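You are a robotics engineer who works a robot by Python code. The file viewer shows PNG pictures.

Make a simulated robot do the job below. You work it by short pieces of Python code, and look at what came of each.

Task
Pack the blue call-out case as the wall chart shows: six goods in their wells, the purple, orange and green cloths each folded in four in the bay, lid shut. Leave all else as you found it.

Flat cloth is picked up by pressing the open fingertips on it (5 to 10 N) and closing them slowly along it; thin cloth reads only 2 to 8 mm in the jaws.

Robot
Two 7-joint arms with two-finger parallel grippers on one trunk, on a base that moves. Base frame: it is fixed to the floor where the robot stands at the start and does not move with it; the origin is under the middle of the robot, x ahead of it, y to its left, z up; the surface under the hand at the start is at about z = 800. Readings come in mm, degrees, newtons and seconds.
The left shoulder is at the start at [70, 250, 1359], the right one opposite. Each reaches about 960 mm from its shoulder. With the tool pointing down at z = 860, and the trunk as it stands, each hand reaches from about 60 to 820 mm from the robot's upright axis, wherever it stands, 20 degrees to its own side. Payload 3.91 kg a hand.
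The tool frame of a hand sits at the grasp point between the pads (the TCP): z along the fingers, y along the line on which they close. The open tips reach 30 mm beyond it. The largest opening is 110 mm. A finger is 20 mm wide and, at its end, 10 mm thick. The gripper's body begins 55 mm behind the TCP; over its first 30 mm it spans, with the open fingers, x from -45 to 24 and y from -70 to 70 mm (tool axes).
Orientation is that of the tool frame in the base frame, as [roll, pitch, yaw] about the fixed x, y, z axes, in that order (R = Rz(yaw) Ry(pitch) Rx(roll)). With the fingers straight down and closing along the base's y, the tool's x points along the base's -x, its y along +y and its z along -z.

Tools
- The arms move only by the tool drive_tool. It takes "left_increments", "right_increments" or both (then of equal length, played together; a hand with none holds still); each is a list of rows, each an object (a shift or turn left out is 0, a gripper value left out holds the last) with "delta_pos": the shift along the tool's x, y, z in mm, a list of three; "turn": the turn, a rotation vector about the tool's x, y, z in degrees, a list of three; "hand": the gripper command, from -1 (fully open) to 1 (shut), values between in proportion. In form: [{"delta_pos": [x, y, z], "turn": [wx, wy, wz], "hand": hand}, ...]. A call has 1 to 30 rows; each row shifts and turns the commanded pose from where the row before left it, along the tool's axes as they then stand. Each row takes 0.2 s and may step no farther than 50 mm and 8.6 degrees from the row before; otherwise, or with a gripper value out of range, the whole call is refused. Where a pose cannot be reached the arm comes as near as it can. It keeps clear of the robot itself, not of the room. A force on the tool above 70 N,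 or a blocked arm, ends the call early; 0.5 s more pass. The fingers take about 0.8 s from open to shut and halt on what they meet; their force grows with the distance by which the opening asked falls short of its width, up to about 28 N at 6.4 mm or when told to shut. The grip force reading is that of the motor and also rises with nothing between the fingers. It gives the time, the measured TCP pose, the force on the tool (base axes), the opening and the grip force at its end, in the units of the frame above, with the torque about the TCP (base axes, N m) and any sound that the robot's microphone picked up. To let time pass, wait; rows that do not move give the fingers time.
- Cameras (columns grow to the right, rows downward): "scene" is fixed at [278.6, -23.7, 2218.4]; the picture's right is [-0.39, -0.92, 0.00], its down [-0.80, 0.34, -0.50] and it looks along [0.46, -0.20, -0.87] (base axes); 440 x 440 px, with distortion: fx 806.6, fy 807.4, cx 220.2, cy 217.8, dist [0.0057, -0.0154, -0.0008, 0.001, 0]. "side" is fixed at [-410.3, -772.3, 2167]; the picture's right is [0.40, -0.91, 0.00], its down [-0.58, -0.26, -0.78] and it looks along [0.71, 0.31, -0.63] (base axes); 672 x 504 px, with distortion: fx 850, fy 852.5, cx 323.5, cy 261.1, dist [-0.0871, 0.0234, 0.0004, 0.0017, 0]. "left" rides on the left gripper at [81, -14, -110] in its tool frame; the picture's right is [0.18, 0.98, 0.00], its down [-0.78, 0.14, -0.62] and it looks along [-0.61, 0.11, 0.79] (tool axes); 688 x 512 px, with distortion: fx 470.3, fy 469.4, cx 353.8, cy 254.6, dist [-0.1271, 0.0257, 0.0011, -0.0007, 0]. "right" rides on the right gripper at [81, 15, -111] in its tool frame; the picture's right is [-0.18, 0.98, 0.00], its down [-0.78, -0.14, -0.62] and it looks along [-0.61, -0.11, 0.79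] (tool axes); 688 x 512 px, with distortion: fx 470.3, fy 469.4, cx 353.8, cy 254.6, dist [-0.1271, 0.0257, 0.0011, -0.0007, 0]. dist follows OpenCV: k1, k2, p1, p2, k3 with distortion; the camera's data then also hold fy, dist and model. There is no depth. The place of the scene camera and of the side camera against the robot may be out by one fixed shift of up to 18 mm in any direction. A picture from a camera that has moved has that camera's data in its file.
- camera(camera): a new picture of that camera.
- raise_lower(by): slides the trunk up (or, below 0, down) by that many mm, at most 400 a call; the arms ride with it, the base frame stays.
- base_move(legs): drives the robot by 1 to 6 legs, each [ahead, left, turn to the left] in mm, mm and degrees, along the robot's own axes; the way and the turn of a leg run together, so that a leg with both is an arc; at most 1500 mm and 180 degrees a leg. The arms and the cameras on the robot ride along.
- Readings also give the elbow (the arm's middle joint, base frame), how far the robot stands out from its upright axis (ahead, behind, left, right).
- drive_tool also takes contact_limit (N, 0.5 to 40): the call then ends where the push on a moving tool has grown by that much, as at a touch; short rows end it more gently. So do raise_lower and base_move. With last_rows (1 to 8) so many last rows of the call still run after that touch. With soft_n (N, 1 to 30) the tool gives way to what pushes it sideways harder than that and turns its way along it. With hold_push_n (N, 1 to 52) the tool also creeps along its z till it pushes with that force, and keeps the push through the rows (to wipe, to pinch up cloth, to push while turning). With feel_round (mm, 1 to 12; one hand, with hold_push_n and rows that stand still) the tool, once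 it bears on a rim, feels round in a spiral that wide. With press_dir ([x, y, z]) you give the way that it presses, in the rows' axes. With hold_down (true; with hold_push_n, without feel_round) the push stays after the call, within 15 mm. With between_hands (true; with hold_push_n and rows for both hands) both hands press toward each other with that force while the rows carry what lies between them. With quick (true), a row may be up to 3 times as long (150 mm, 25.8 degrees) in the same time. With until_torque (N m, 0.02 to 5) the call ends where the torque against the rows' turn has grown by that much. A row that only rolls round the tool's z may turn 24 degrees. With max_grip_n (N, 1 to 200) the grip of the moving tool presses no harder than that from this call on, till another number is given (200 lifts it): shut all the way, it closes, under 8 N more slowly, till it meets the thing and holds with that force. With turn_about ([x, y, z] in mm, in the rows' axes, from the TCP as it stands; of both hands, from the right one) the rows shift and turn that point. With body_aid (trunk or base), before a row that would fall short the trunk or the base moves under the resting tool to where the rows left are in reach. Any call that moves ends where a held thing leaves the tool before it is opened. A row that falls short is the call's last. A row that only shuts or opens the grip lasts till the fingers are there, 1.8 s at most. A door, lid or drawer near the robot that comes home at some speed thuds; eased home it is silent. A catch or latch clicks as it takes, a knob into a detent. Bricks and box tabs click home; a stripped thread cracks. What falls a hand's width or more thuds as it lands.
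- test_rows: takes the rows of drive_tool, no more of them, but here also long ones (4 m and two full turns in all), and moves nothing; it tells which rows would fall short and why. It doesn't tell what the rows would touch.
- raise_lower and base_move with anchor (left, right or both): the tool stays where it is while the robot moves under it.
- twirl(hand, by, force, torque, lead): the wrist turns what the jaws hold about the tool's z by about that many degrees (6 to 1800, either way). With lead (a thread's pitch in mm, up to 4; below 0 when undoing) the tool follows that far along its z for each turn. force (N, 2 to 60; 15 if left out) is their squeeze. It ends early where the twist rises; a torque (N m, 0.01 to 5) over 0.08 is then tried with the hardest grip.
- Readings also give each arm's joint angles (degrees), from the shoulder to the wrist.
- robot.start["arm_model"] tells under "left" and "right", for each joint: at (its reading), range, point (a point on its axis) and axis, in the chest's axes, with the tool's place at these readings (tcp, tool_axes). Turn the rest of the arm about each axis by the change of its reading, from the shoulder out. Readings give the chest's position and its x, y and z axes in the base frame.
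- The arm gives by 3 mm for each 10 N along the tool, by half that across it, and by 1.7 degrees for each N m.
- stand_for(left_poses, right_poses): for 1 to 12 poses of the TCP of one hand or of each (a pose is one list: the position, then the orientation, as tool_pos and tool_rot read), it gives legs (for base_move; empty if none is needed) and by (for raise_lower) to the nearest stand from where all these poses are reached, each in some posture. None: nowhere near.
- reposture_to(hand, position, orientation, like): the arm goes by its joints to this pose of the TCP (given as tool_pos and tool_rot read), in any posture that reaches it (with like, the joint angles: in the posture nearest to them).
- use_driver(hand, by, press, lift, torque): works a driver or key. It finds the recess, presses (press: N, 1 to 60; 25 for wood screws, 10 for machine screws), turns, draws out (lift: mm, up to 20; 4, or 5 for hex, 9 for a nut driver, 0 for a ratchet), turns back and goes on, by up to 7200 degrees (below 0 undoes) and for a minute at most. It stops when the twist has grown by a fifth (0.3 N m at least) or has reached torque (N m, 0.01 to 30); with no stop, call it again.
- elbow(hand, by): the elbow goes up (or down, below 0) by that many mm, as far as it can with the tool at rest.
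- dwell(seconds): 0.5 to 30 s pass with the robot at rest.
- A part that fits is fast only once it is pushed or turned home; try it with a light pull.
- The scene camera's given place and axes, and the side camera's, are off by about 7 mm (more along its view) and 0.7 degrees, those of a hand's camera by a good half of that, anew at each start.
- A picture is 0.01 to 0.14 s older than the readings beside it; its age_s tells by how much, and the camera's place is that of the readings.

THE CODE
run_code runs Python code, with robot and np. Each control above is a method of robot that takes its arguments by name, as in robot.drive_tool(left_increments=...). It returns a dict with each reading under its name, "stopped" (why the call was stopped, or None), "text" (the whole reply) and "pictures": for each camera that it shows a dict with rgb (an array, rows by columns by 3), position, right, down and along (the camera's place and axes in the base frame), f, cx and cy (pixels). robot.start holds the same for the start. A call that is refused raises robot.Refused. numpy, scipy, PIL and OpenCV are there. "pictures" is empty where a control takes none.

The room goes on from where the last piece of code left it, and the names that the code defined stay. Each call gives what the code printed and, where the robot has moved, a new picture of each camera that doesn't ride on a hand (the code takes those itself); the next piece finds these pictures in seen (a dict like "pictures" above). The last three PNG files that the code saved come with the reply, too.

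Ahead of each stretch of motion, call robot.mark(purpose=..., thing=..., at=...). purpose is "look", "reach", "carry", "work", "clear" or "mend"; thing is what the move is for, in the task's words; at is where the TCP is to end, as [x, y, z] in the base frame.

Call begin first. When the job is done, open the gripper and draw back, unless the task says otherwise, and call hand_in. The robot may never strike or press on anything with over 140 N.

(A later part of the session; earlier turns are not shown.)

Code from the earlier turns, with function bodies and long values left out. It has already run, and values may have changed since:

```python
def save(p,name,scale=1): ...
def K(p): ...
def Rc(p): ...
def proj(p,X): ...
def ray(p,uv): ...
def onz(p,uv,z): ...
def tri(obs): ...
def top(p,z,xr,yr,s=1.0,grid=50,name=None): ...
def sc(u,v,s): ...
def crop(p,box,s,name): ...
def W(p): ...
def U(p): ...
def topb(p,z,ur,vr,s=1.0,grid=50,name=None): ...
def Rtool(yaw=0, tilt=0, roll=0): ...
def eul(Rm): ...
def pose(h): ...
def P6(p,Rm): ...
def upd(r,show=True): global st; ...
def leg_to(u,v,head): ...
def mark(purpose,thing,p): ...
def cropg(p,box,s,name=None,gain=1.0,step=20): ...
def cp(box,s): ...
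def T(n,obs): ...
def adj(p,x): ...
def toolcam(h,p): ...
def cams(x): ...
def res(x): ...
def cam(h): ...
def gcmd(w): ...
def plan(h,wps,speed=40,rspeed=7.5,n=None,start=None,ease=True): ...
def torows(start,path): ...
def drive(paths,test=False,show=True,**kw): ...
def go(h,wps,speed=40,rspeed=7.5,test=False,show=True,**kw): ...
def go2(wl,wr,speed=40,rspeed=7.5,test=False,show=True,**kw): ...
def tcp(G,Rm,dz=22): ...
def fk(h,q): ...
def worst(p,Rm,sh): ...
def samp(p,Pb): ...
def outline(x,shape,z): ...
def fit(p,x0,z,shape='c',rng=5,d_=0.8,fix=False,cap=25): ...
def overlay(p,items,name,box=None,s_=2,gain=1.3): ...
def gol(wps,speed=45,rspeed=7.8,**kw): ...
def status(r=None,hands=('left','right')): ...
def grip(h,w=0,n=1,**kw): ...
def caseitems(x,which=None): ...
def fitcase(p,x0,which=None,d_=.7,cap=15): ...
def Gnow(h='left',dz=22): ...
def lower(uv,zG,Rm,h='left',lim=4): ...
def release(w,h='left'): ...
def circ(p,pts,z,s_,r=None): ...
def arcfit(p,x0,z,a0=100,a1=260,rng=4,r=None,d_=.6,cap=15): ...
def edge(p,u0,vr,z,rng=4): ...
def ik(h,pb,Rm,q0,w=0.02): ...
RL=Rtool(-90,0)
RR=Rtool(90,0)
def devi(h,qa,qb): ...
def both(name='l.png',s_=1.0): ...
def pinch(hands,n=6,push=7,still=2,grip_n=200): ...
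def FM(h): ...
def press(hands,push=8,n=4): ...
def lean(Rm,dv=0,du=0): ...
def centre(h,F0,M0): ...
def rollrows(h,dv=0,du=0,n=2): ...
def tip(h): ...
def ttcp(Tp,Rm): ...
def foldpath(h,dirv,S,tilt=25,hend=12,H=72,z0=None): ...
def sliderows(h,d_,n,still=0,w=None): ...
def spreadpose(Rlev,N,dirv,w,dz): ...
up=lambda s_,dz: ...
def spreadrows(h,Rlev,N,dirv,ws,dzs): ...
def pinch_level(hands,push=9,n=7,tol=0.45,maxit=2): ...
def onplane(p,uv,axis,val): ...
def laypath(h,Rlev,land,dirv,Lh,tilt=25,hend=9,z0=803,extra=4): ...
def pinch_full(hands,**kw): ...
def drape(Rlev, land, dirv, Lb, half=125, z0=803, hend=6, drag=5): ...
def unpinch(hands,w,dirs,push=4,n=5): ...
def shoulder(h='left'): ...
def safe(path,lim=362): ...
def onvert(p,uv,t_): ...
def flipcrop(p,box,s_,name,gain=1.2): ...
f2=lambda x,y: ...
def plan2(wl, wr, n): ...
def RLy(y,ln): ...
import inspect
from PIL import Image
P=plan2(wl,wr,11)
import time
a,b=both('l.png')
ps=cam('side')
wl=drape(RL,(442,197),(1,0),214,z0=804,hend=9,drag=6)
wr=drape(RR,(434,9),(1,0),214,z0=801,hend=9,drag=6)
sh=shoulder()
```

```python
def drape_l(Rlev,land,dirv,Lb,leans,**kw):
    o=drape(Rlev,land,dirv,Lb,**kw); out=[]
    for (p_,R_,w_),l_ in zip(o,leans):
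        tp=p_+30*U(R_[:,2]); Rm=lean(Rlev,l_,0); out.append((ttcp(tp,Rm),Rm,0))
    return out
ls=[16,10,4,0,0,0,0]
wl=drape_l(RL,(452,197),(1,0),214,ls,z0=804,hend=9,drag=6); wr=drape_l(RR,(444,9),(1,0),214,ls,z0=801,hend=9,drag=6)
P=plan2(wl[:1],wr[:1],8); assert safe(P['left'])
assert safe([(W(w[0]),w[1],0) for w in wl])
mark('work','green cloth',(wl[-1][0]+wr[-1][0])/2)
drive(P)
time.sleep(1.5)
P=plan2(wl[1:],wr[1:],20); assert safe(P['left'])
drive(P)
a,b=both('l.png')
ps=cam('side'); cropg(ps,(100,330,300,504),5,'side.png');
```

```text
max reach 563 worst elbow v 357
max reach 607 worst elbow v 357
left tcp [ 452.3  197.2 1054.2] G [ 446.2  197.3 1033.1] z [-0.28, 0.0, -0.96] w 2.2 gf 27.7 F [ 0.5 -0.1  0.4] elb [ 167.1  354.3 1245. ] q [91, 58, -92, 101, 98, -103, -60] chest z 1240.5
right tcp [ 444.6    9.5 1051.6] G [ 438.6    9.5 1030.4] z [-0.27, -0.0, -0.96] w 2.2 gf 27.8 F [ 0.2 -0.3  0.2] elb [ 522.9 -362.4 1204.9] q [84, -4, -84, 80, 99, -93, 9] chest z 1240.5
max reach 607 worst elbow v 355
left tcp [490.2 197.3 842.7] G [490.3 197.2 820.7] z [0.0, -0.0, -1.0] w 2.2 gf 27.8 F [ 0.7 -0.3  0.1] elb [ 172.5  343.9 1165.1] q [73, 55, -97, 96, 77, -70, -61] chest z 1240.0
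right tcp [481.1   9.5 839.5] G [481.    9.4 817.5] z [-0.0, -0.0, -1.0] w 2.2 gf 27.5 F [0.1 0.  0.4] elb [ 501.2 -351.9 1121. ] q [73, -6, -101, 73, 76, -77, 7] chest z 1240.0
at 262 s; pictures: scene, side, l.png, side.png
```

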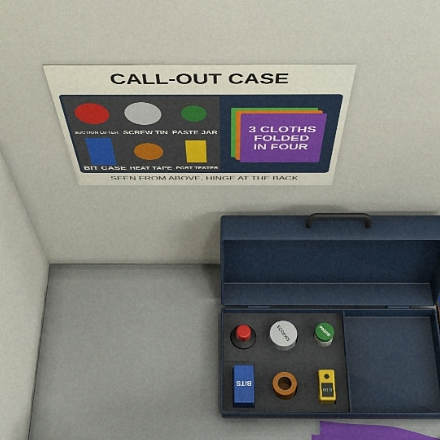

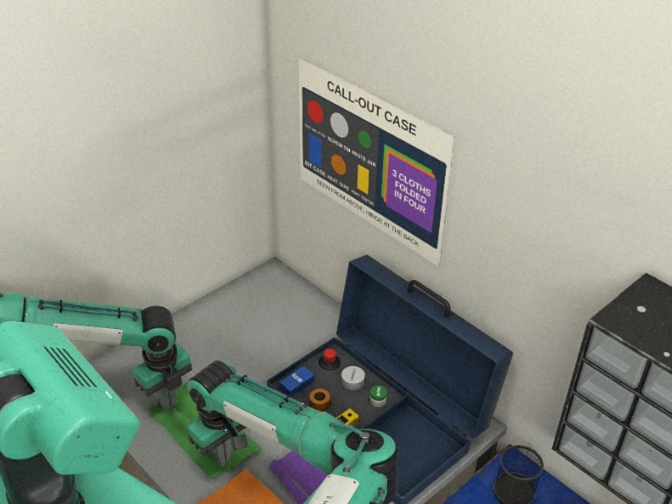

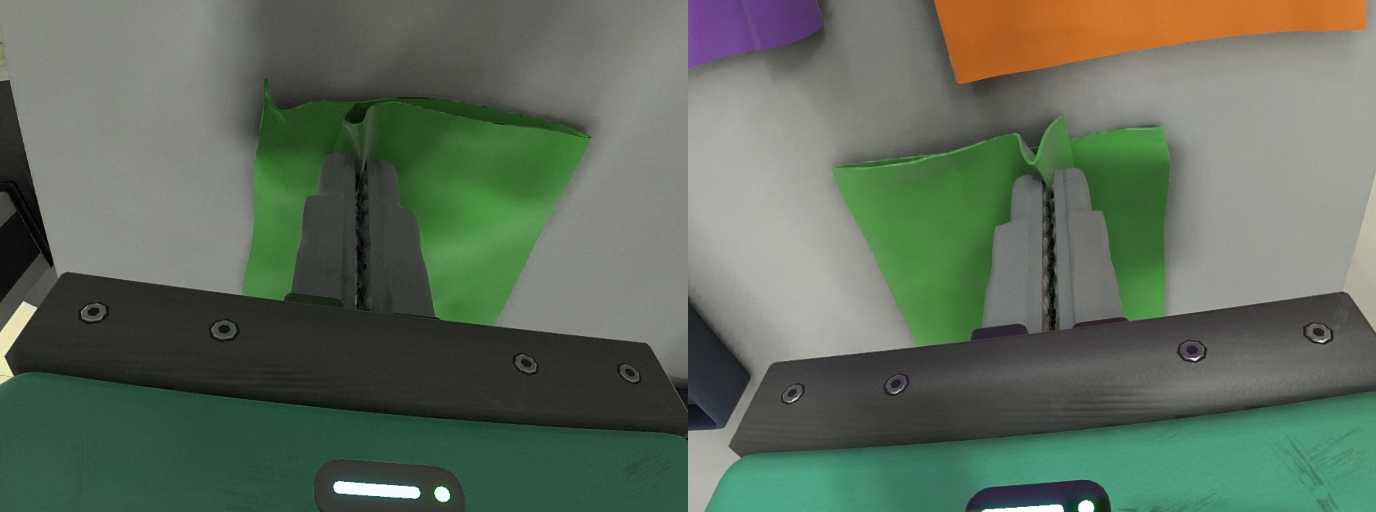

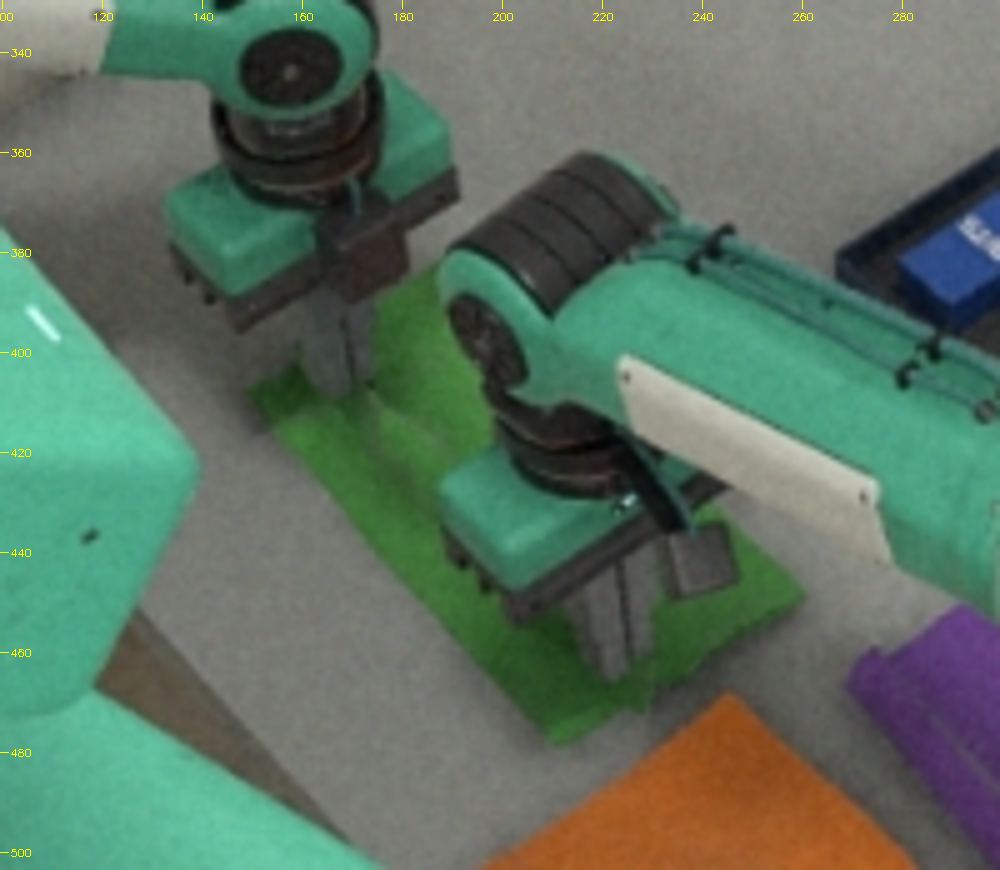

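```python
a,b=both('l.png')
A_=topb(a,805,(420,620),(130,260),4,grid=20); B_=topb(b,802,(410,610),(-50,80),4,grid=20)
print(np.array(A_).shape)
Image.fromarray(np.hstack([np.array(A_),np.array(B_)])).save('t.png')
im=np.hstack([cropg(a,(240,60,440,220),3.4),cropg(b,(290,80,490,240),3.4)]); Image.fromarray(im).save('l.png')
for uv in [(262,112),(265,78),(255,200),(243,295),(590,138),(500,325)]: print('L',uv,U(onz(a,uv,805)))
for uv in [(477,128),(481,160),(477,310),(145,168),(225,342)]: print('R',uv,U(onz(b,uv,802)))
```

```text
(800, 520, 3)
L (262, 112) [456.5 213.4 805. ]
L (265, 78) [456.6 225.  805. ]
L (255, 200) [456.1 178.5 805. ]
L (243, 295) [453.2 128.8 805. ]
L (590, 138) [570.  225.1 805. ]
L (500, 325) [572.1 129.5 805. ]
R (477, 128) [439.5  -6.2 802. ]
R (481, 160) [438.5   6.  802. ]
R (477, 310) [441.6  80.1 802. ]
R (145, 168) [556.2 -12.9 802. ]
R (225, 342) [559.5  80.4 802. ]
at 262 s; pictures: t.png, l.png
```

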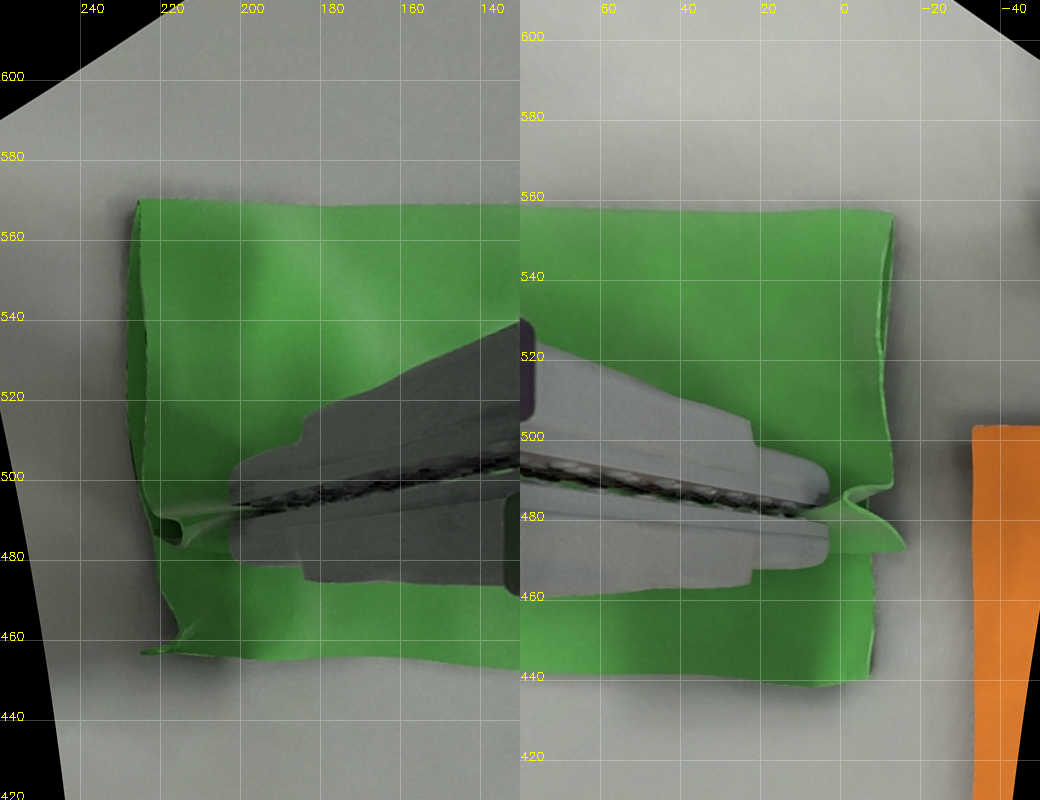

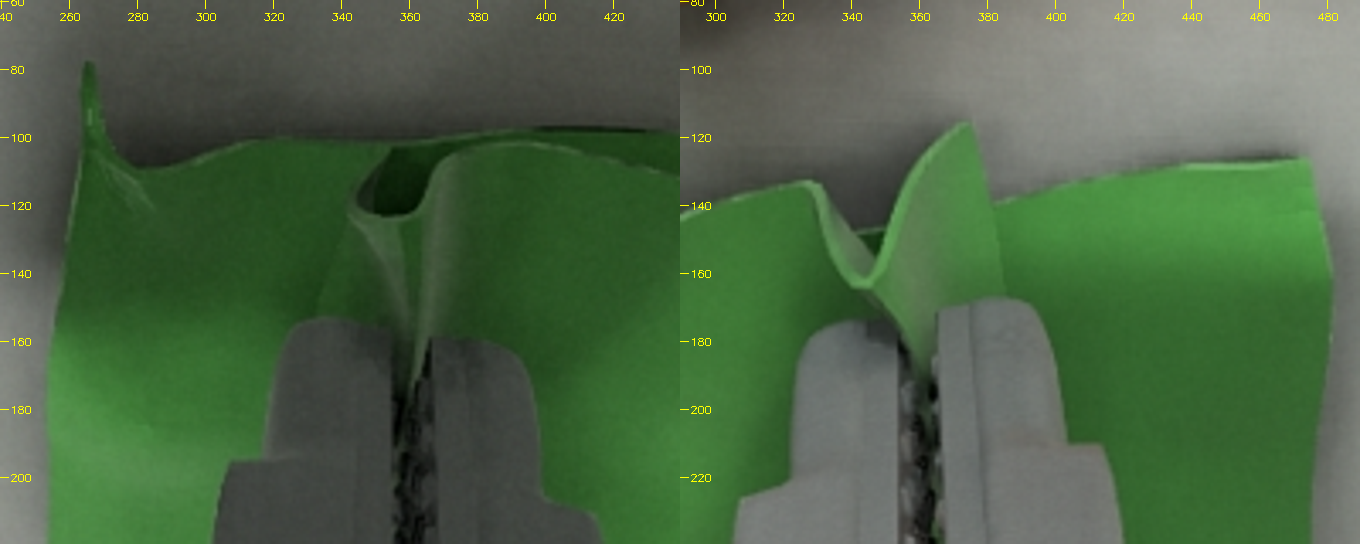

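```python
mark('work','green cloth',(470,104,835))
P=plan2([(ttcp([495,198,810],RL),RL),(ttcp([495,198,807],RL),RL)],[(ttcp([479,8,807],RR),RR),(ttcp([478,8,804],RR),RR)],4)
drive(P)
unpinch(['left','right'],32,{'left':(-1,0),'right':(-1,0)},push=4,n=5)
a,b=both('l.png')
```

```text
left tcp [494.4 197.7 837.2] G [494.5 197.6 815.2] z [0.0, -0.0, -1.0] w 2.2 gf 28.0 F [-0.  -0.7  1.2] elb [ 177.   341.3 1161.8] q [72, 54, -97, 94, 77, -70, -62] chest z 1240.0
right tcp [478.2   7.8 834.6] G [478.2   7.8 812.6] z [-0.0, -0.0, -1.0] w 2.2 gf 28.1 F [0.1 0.1 0.3] elb [ 500.7 -353.3 1118.1] q [73, -6, -101, 74, 76, -76, 7] chest z 1240.0
left tcp [478.7 198.1 835. ] G [478.7 198.2 813. ] z [0.0, 0.0, -1.0] w 31.4 gf 0.1 F [1.1 0.  3.1] elb [ 164.8  346.8 1161.9] q [72, 56, -97, 97, 76, -69, -60] chest z 1240.0
right tcp [463.1   7.5 832. ] G [463.2   7.6 810. ] z [0.0, 0.0, -1.0] w 31.7 gf 0.0 F [1.1 0.2 3.5] elb [ 499.1 -351.8 1115. ] q [72, -6, -102, 75, 74, -76, 9] chest z 1240.0
at 265 s; pictures: scene, side, l.png
```

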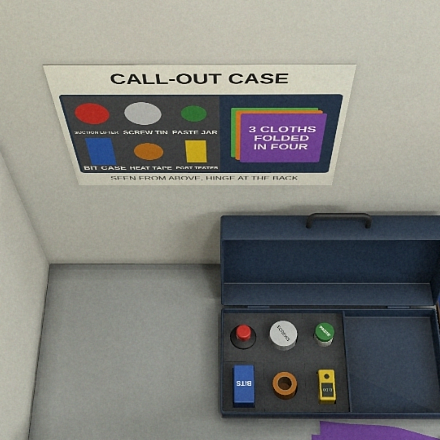

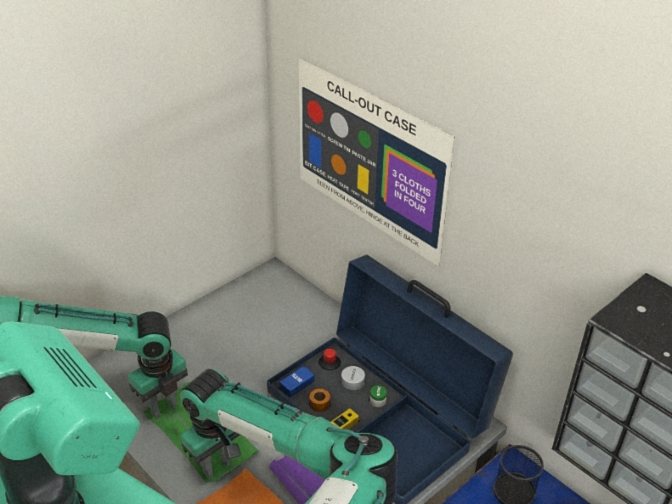

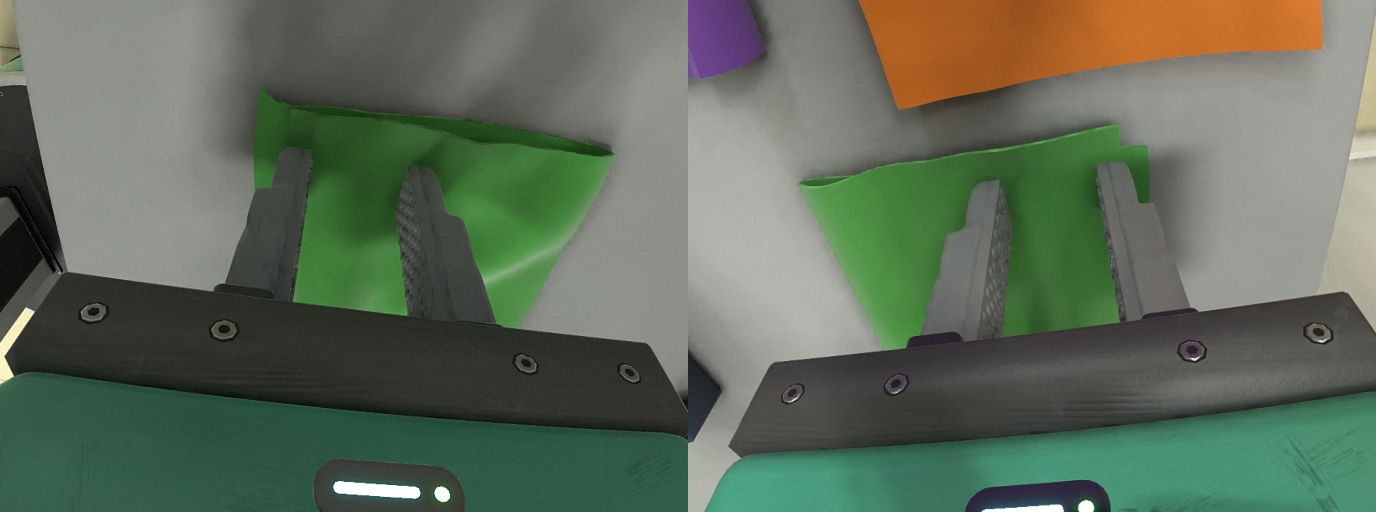

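```python
pl=U(pose('left')[0]); pr=U(pose('right')[0])
R0y=Rtool(0)
wl=[(pl+[4,0,30],RL,32),(np.array([580,240,930.]),Rtool(-105),32),(np.array([665,275,970.]),Rtool(-125),32)]
wr=[(pr+[0,2,30],Rtool(85),34),(np.array([480,50,890.]),Rtool(45),50),(np.array([499,107,880.]),R0y,62)]
P=plan2(wl,wr,17); print(safe(P['left']))
print(max(np.linalg.norm(r_['turn']) for r_ in torows(pose('right'),P['right'])))
r=drive(P,test=True)
```

```text
max reach 708 worst elbow v 352
True
8.65384615384617
17 rows: every row is in reach
at 265 s; pictures: scene, side
```

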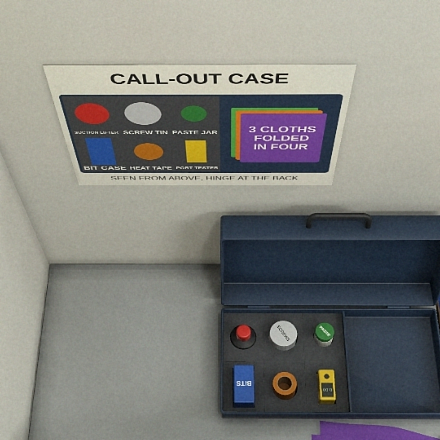

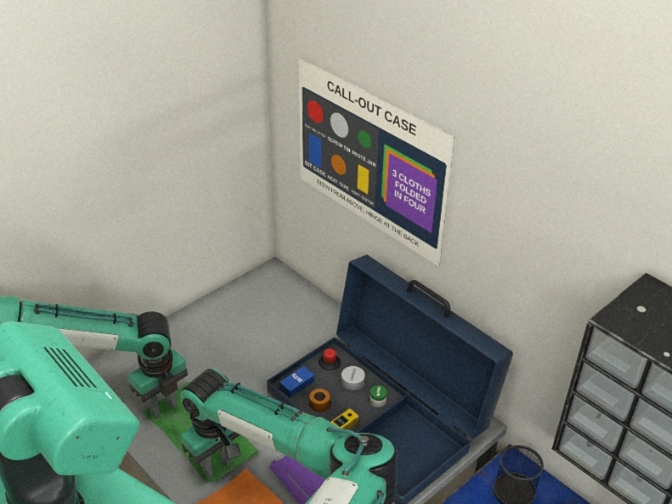

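```python
wr=[(pr+[0,2,30],Rtool(80),34),(np.array([480,50,890.]),Rtool(42),50),(np.array([499,107,890.]),R0y,62)]
P=plan2(wl,wr,17); assert safe(P['left'])
mark('reach','green cloth',(499,107,890))
drive(P)
a,b=both('l.png')
topb(b,802,(400,620),(-50,270),3,grid=20,name='t.png');
```

```text
max reach 708 worst elbow v 352
left tcp [665.5 274.7 967.9] G [665.4 274.6 945.9] z [-0.0, -0.0, -1.0] w 31.4 gf 0.0 F [0.2 0.4 0. ] elb [ 293.2  275.7 1204. ] q [84, 36, -90, 54, 88, -84, -121] chest z 1239.7
right tcp [498.5 107.1 888.4] G [498.5 107.1 866.4] z [-0.0, 0.0, -1.0] w 63.0 gf 0.0 F [-0.   0.1  0. ] elb [ 447.9 -260.6 1129. ] q [72, -21, -91, 49, 74, -84, 86] chest z 1239.7
at 270 s; pictures: scene, side, l.png, t.png
```

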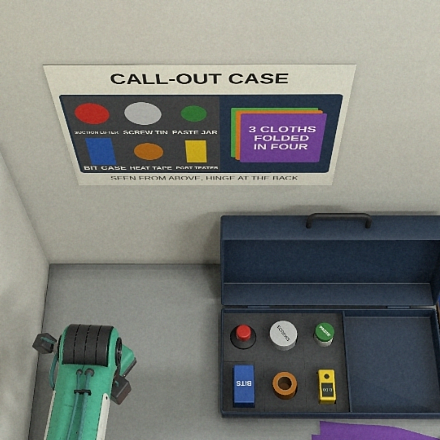

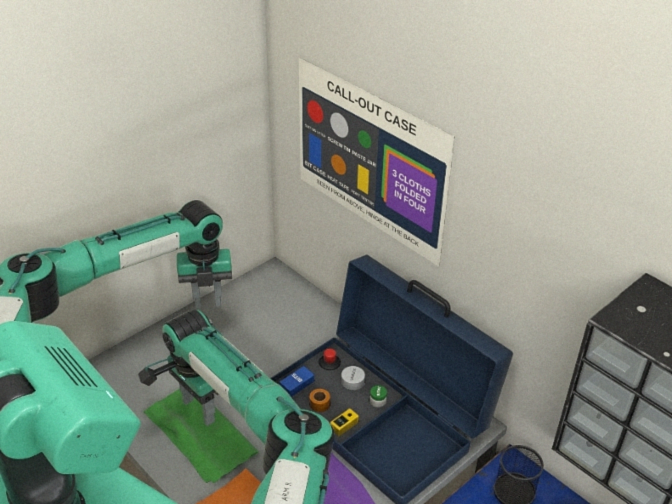

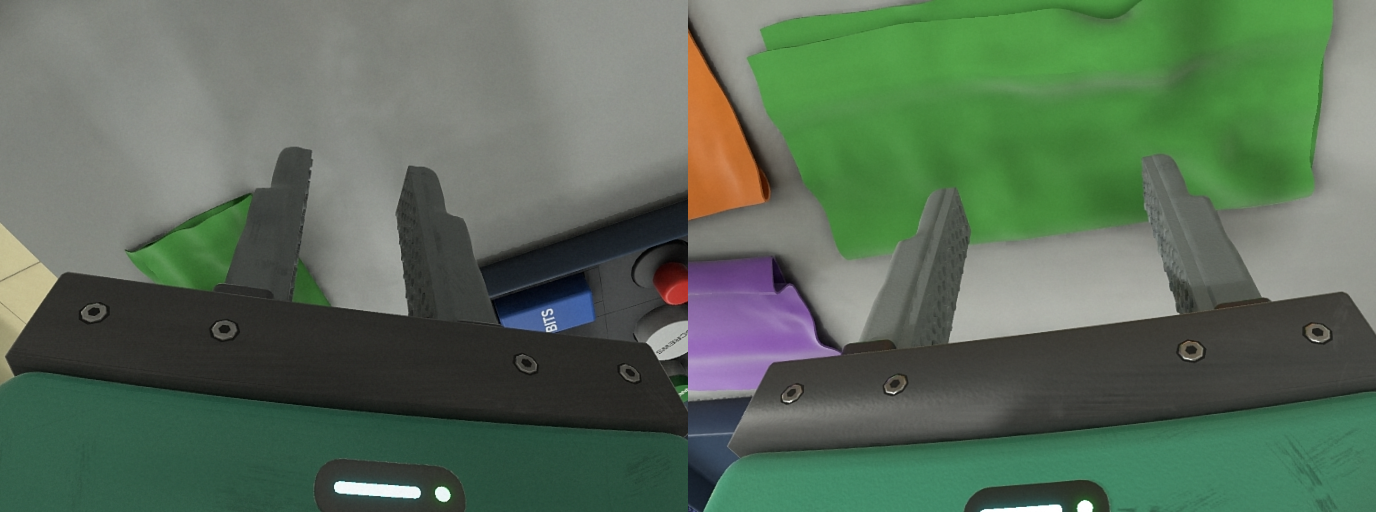

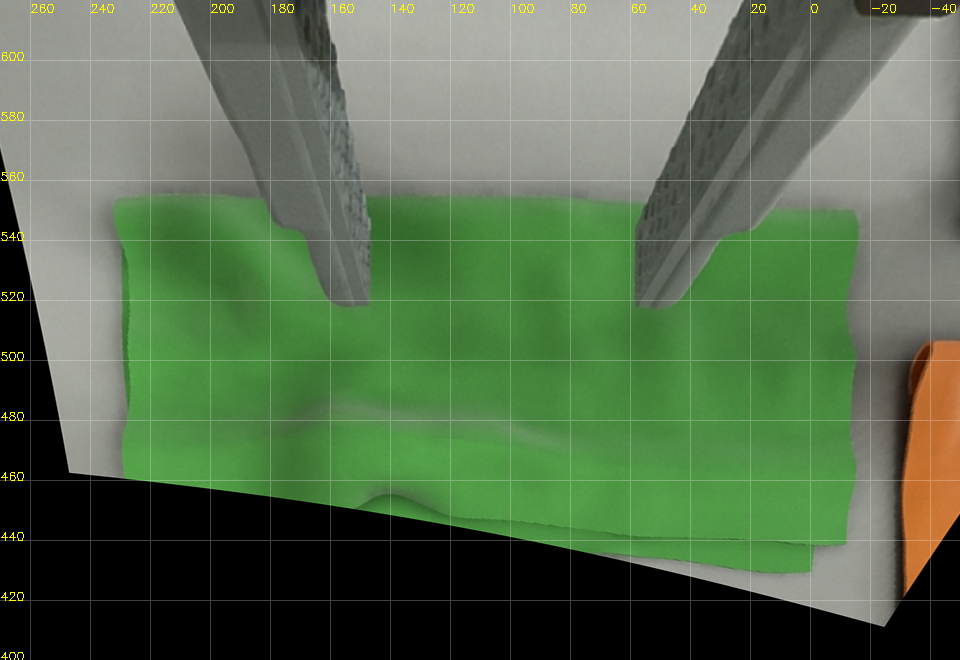

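```python
SHOW=['right']
Rg=Rtool(-1)
mark('reach','green cloth',(495,108,832))
go('right',[(ttcp([495,108,806.5],Rg),Rg,62)],speed=25)
mark('work','green cloth',(495,108,832))
pinch_full(['right'],push=8,n=12)
a,b=both('l.png')
```

```text
right tcp [495.1 108.3 843.4] G [495.2 108.2 821.4] z [0.0, -0.0, -1.0] w 63.0 gf 0.0 F [0.  0.  0.3] elb [ 432.  -254.4 1106.1] q [68, -23, -92, 45, 71, -80, 85] chest z 1239.7
right hand out of reach, approached as far as the arm can: row 4 (row 4: the arm would meet the robot's body; short by 7.0 mm and 0.0 degrees)
right tcp [495.2 108.  835.4] G [495.3 108.  813.4] z [0.0, -0.0, -1.0] w 63.0 gf 0.0 F [ 0.  -0.1  0.3] elb [ 432.3 -252.3 1107. ] q [69, -23, -95, 44, 73, -78, 85] chest z 1239.2
right hand out of reach, approached as far as the arm can: row 3 (row 3: the arm would meet the robot's body; short by 0.0 mm and 0.0 degrees)
code54:4: RuntimeWarning: divide by zero encountered in scalar divide
  return np.array([(-0.03*dF[0]-dM[1])/dF[2]*1000,(dM[0]-0.03*dF[1])/dF[2]*1000]),dF[2]
code62:8: RuntimeWarning: invalid value encountered in matmul
  yv=U(pose(h)[1][:,1]); c_,fz=centre(h,*FM0[h]); x=c_@yv[:2]; half=GW[h]/2+3
right load centre along y nan of 34.0 fz 0.0
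Traceback (most recent call last):
  File "code114", line 6, in <module>
    pinch_full(['right'],push=8,n=12)
    ~~~~~~~~~~^^^^^^^^^^^^^^^^^^^^^^^
  File "code68", line 3, in pinch_full
    r=pinch_level(hands,**kw)
  File "code62", line 16, in pinch_level
    r=upd(robot.drive_tool(**rows,hold_push_n=push,max_grip_n=200))
          ~~~~~~~~~~~~~~~~^^^^^^^^^^^^^^^^^^^^^^^^^^^^^^^^^^^^^^^^
Refused: NaN is not a number from -400 to 400
at 272 s; pictures: scene, side
```

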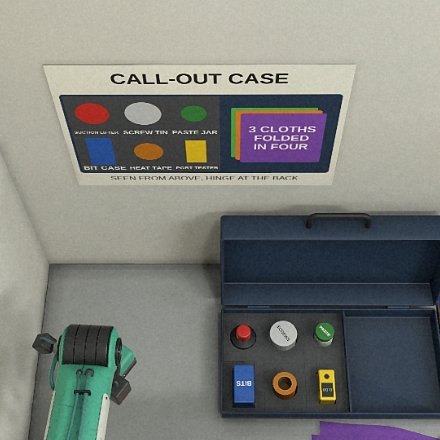

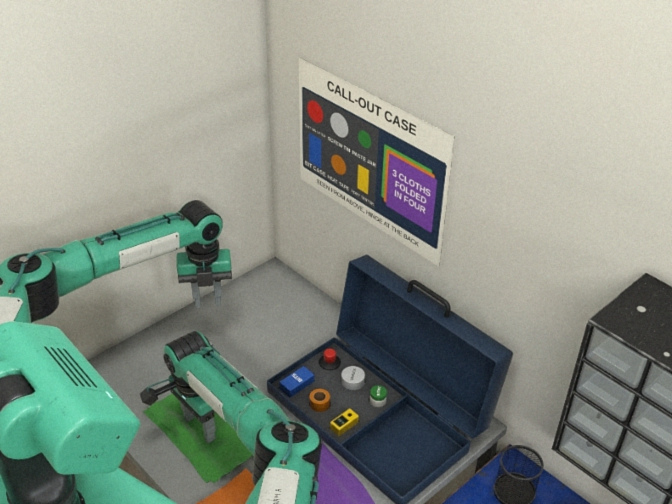

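```python
mark('reach','green cloth',(495,108,835))
upd(robot.raise_lower(by=-70,anchor='right'))
r=go('right',[(ttcp([495,108,795],Rg),Rg,62)],speed=10,test=True)
```

```text
right tcp [495.1 107.9 836.4] G [495.3 107.8 814.4] z [0.01, -0.0, -1.0] w 63.0 gf 0.0 F [ 0.3 -0.1  0.1] elb [ 452.4 -260.9 1071. ] q [74, -21, -91, 51, 75, -84, 88] chest z 1170.8
3 rows: every row is in reach
at 273 s; pictures: scene, side
```

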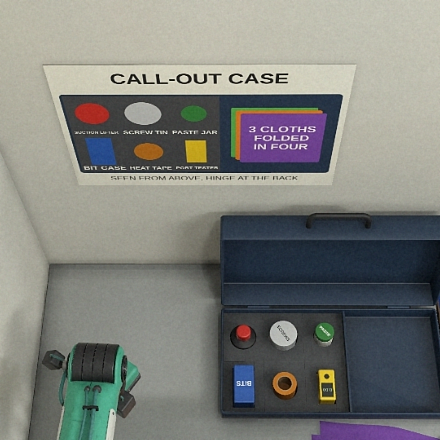

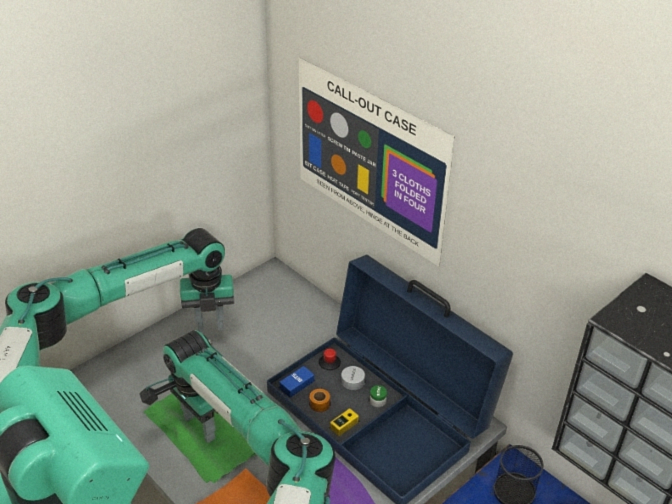

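```python
mark('work','green cloth',(495,108,832))
pinch_full(['right'],push=8,n=12)
a,b=both('l.png')
```

```text
right tcp [495.  108.5 830.8] G [495.1 108.5 808.8] z [0.0, 0.0, -1.0] w 61.8 gf 0.0 F [-0.5  0.3  9.5] elb [ 450.1 -260.7 1068. ] q [74, -21, -91, 50, 75, -84, 87] chest z 1170.7
right load centre along y -6.2 of 34.0 fz 9.4
right tcp [495.  108.9 830.8] G [495.1 109.  808.8] z [0.0, 0.0, -1.0] w 2.9 gf 28.0 F [1.2 1.3 9.1] elb [ 450.  -259.9 1065.9] q [73, -21, -91, 50, 74, -84, 87] chest z 1170.6
at 280 s; pictures: scene, side, l.png
```

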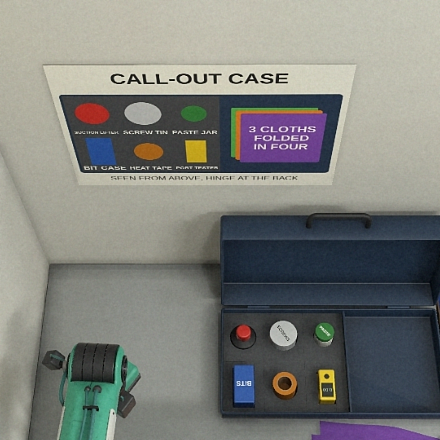

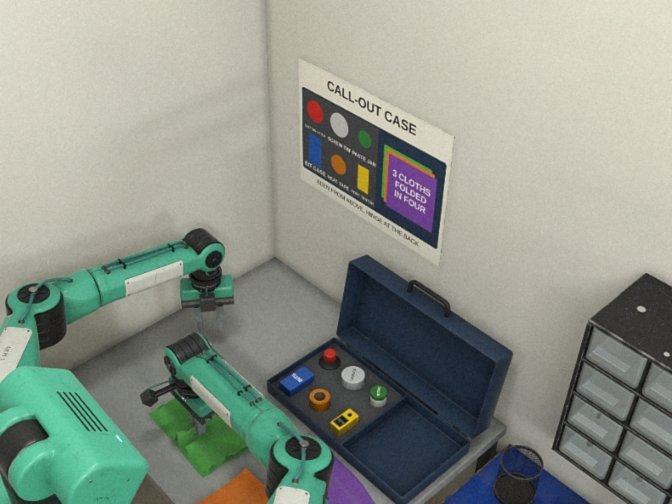

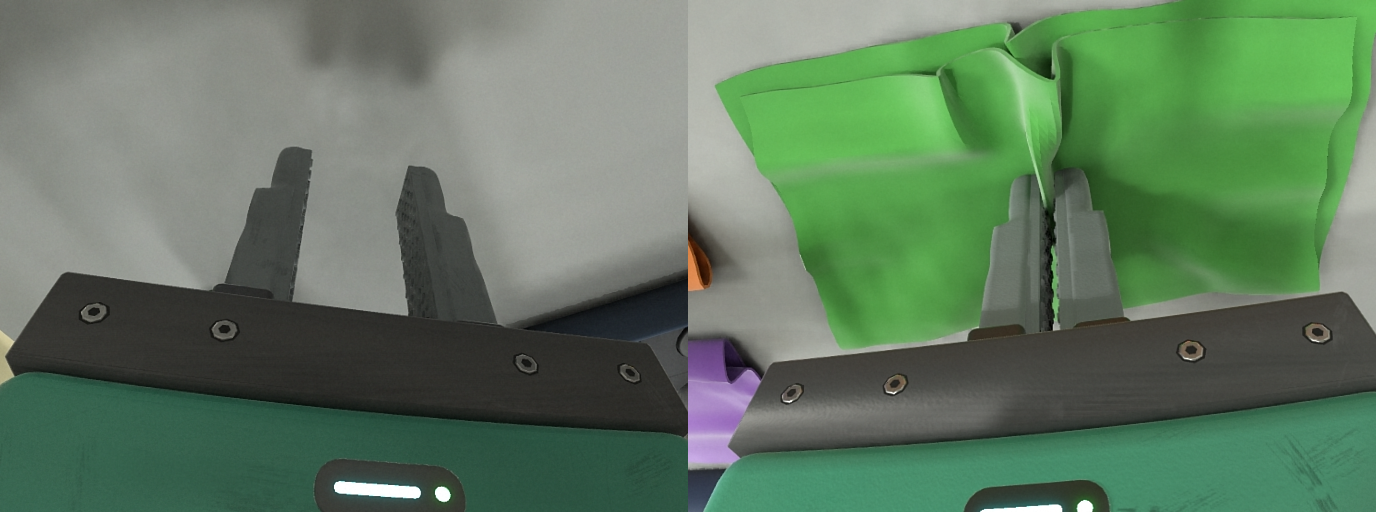

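```python
topb(b,802,(400,620),(-50,270),3,grid=20,name='t.png');
cropg(b,(230,0,450,260),4,'l.png');
```

```text
at 280 s; pictures: t.png, l.png
```

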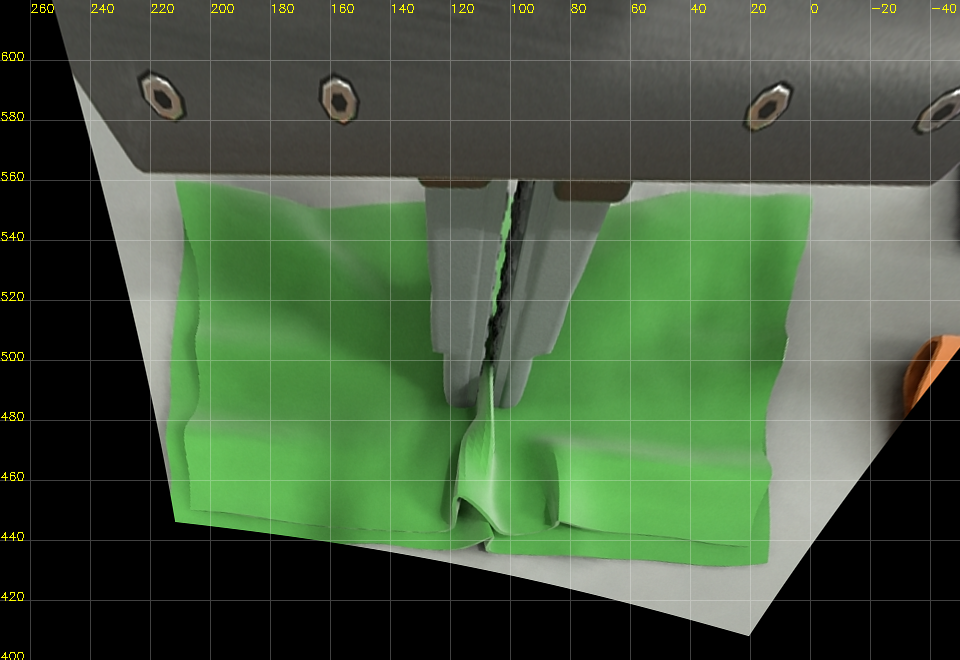

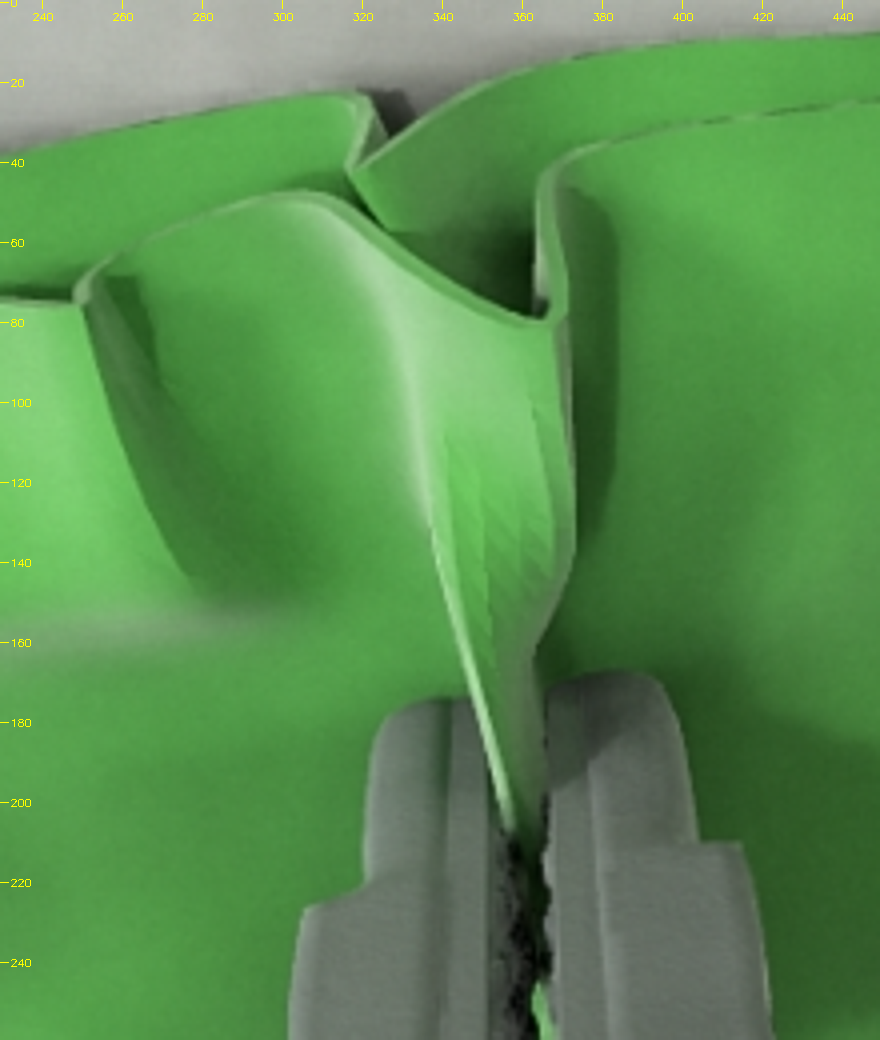

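```python
mark('carry','green cloth',(495,108,875))
pr=U(pose('right')[0])
go('right',[(pr+[0,0,45],Rg,0)],speed=14)
a,b=both('l.png')
ps=cam('side'); cropg(ps,(120,350,280,504),6,'side.png');
```

```text
right tcp [494.9 107.9 871.9] G [494.9 107.8 849.9] z [-0.0, -0.0, -1.0] w 2.9 gf 27.6 F [0.4 0.4 0.3] elb [ 457.5 -262.9 1085.1] q [76, -20, -88, 53, 75, -88, 89] chest z 1170.7
at 282 s; pictures: scene, side, l.png, side.png
```

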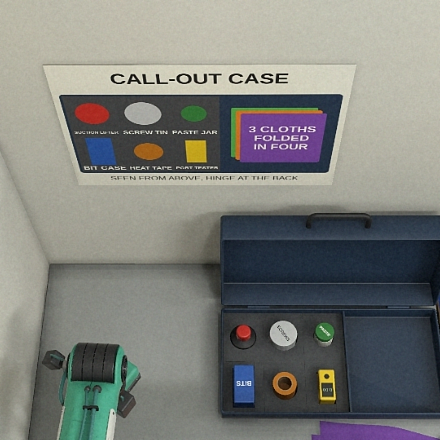

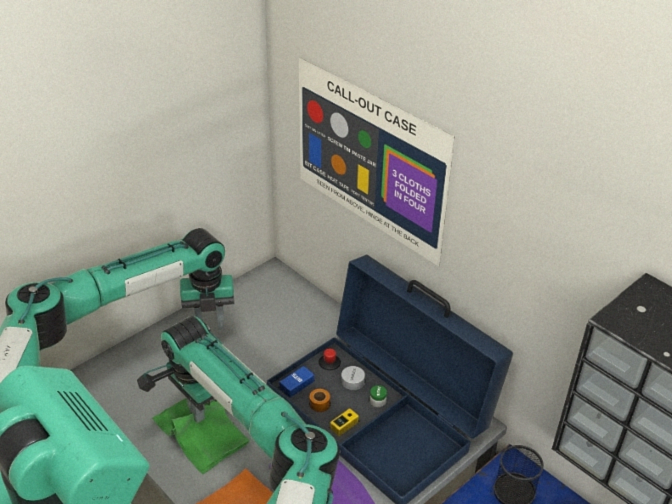

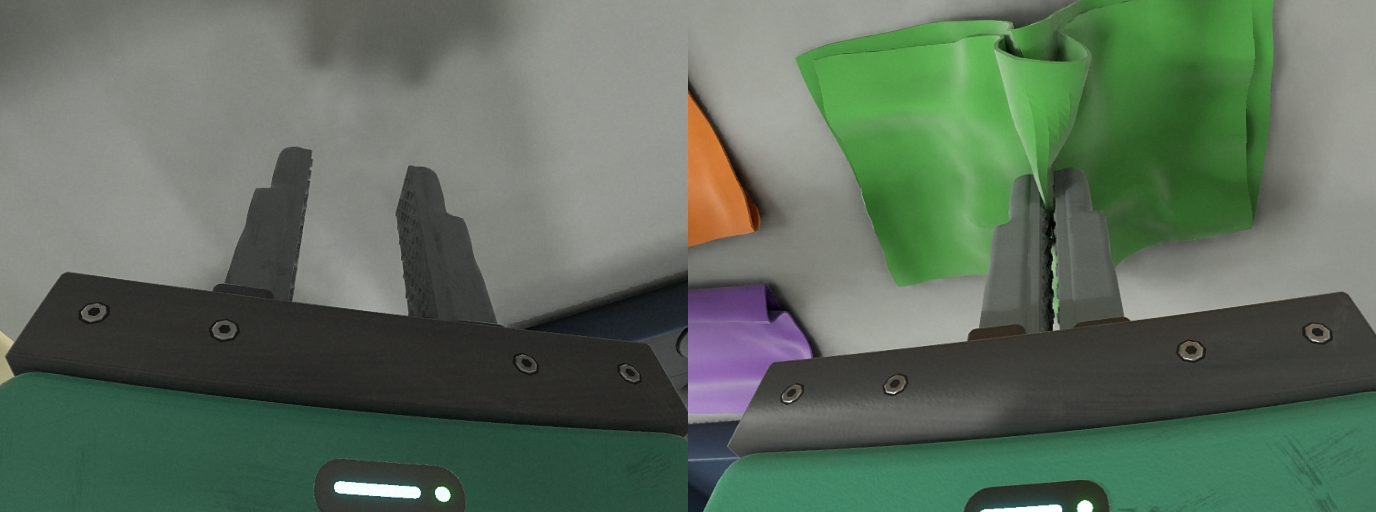

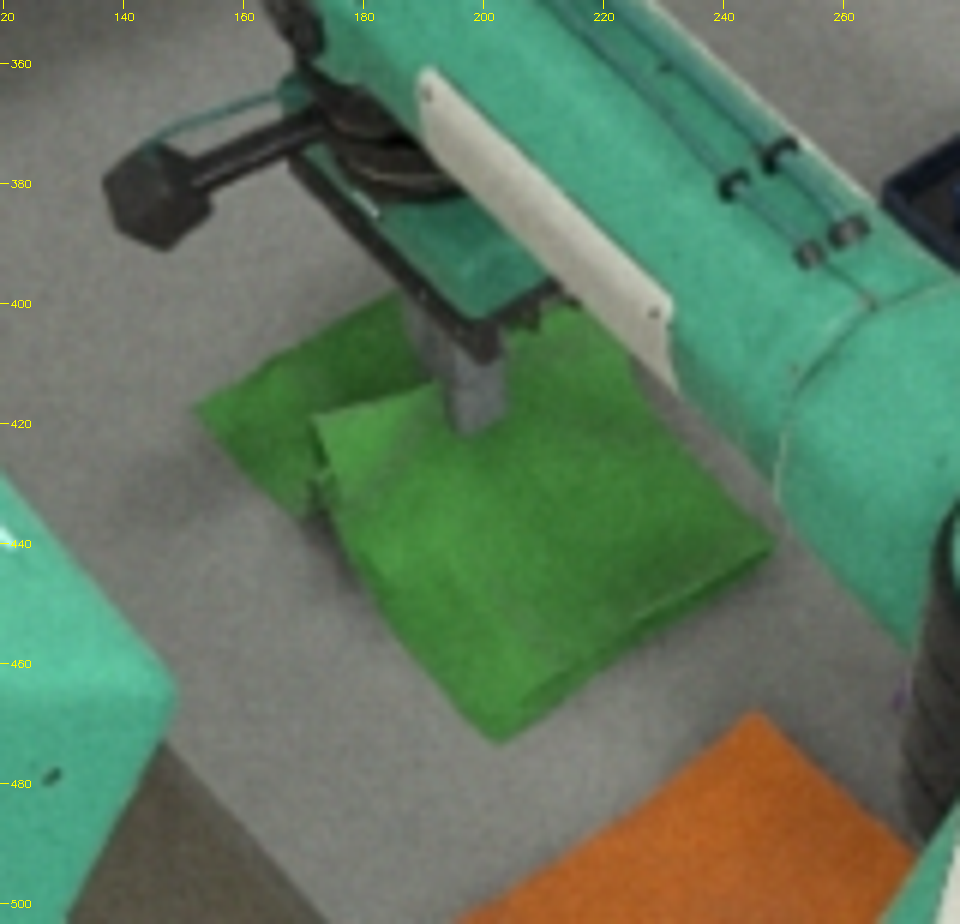

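```python
topb(b,802,(400,620),(-50,270),3,grid=20,name='t.png');
cropg(b,(250,0,450,220),4.5,'l.png',gain=1.2);
cropg(ps,(145,395,205,455),16,'side.png',gain=1.3,step=10);
```

```text
at 282 s; pictures: t.png, l.png, side.png
```

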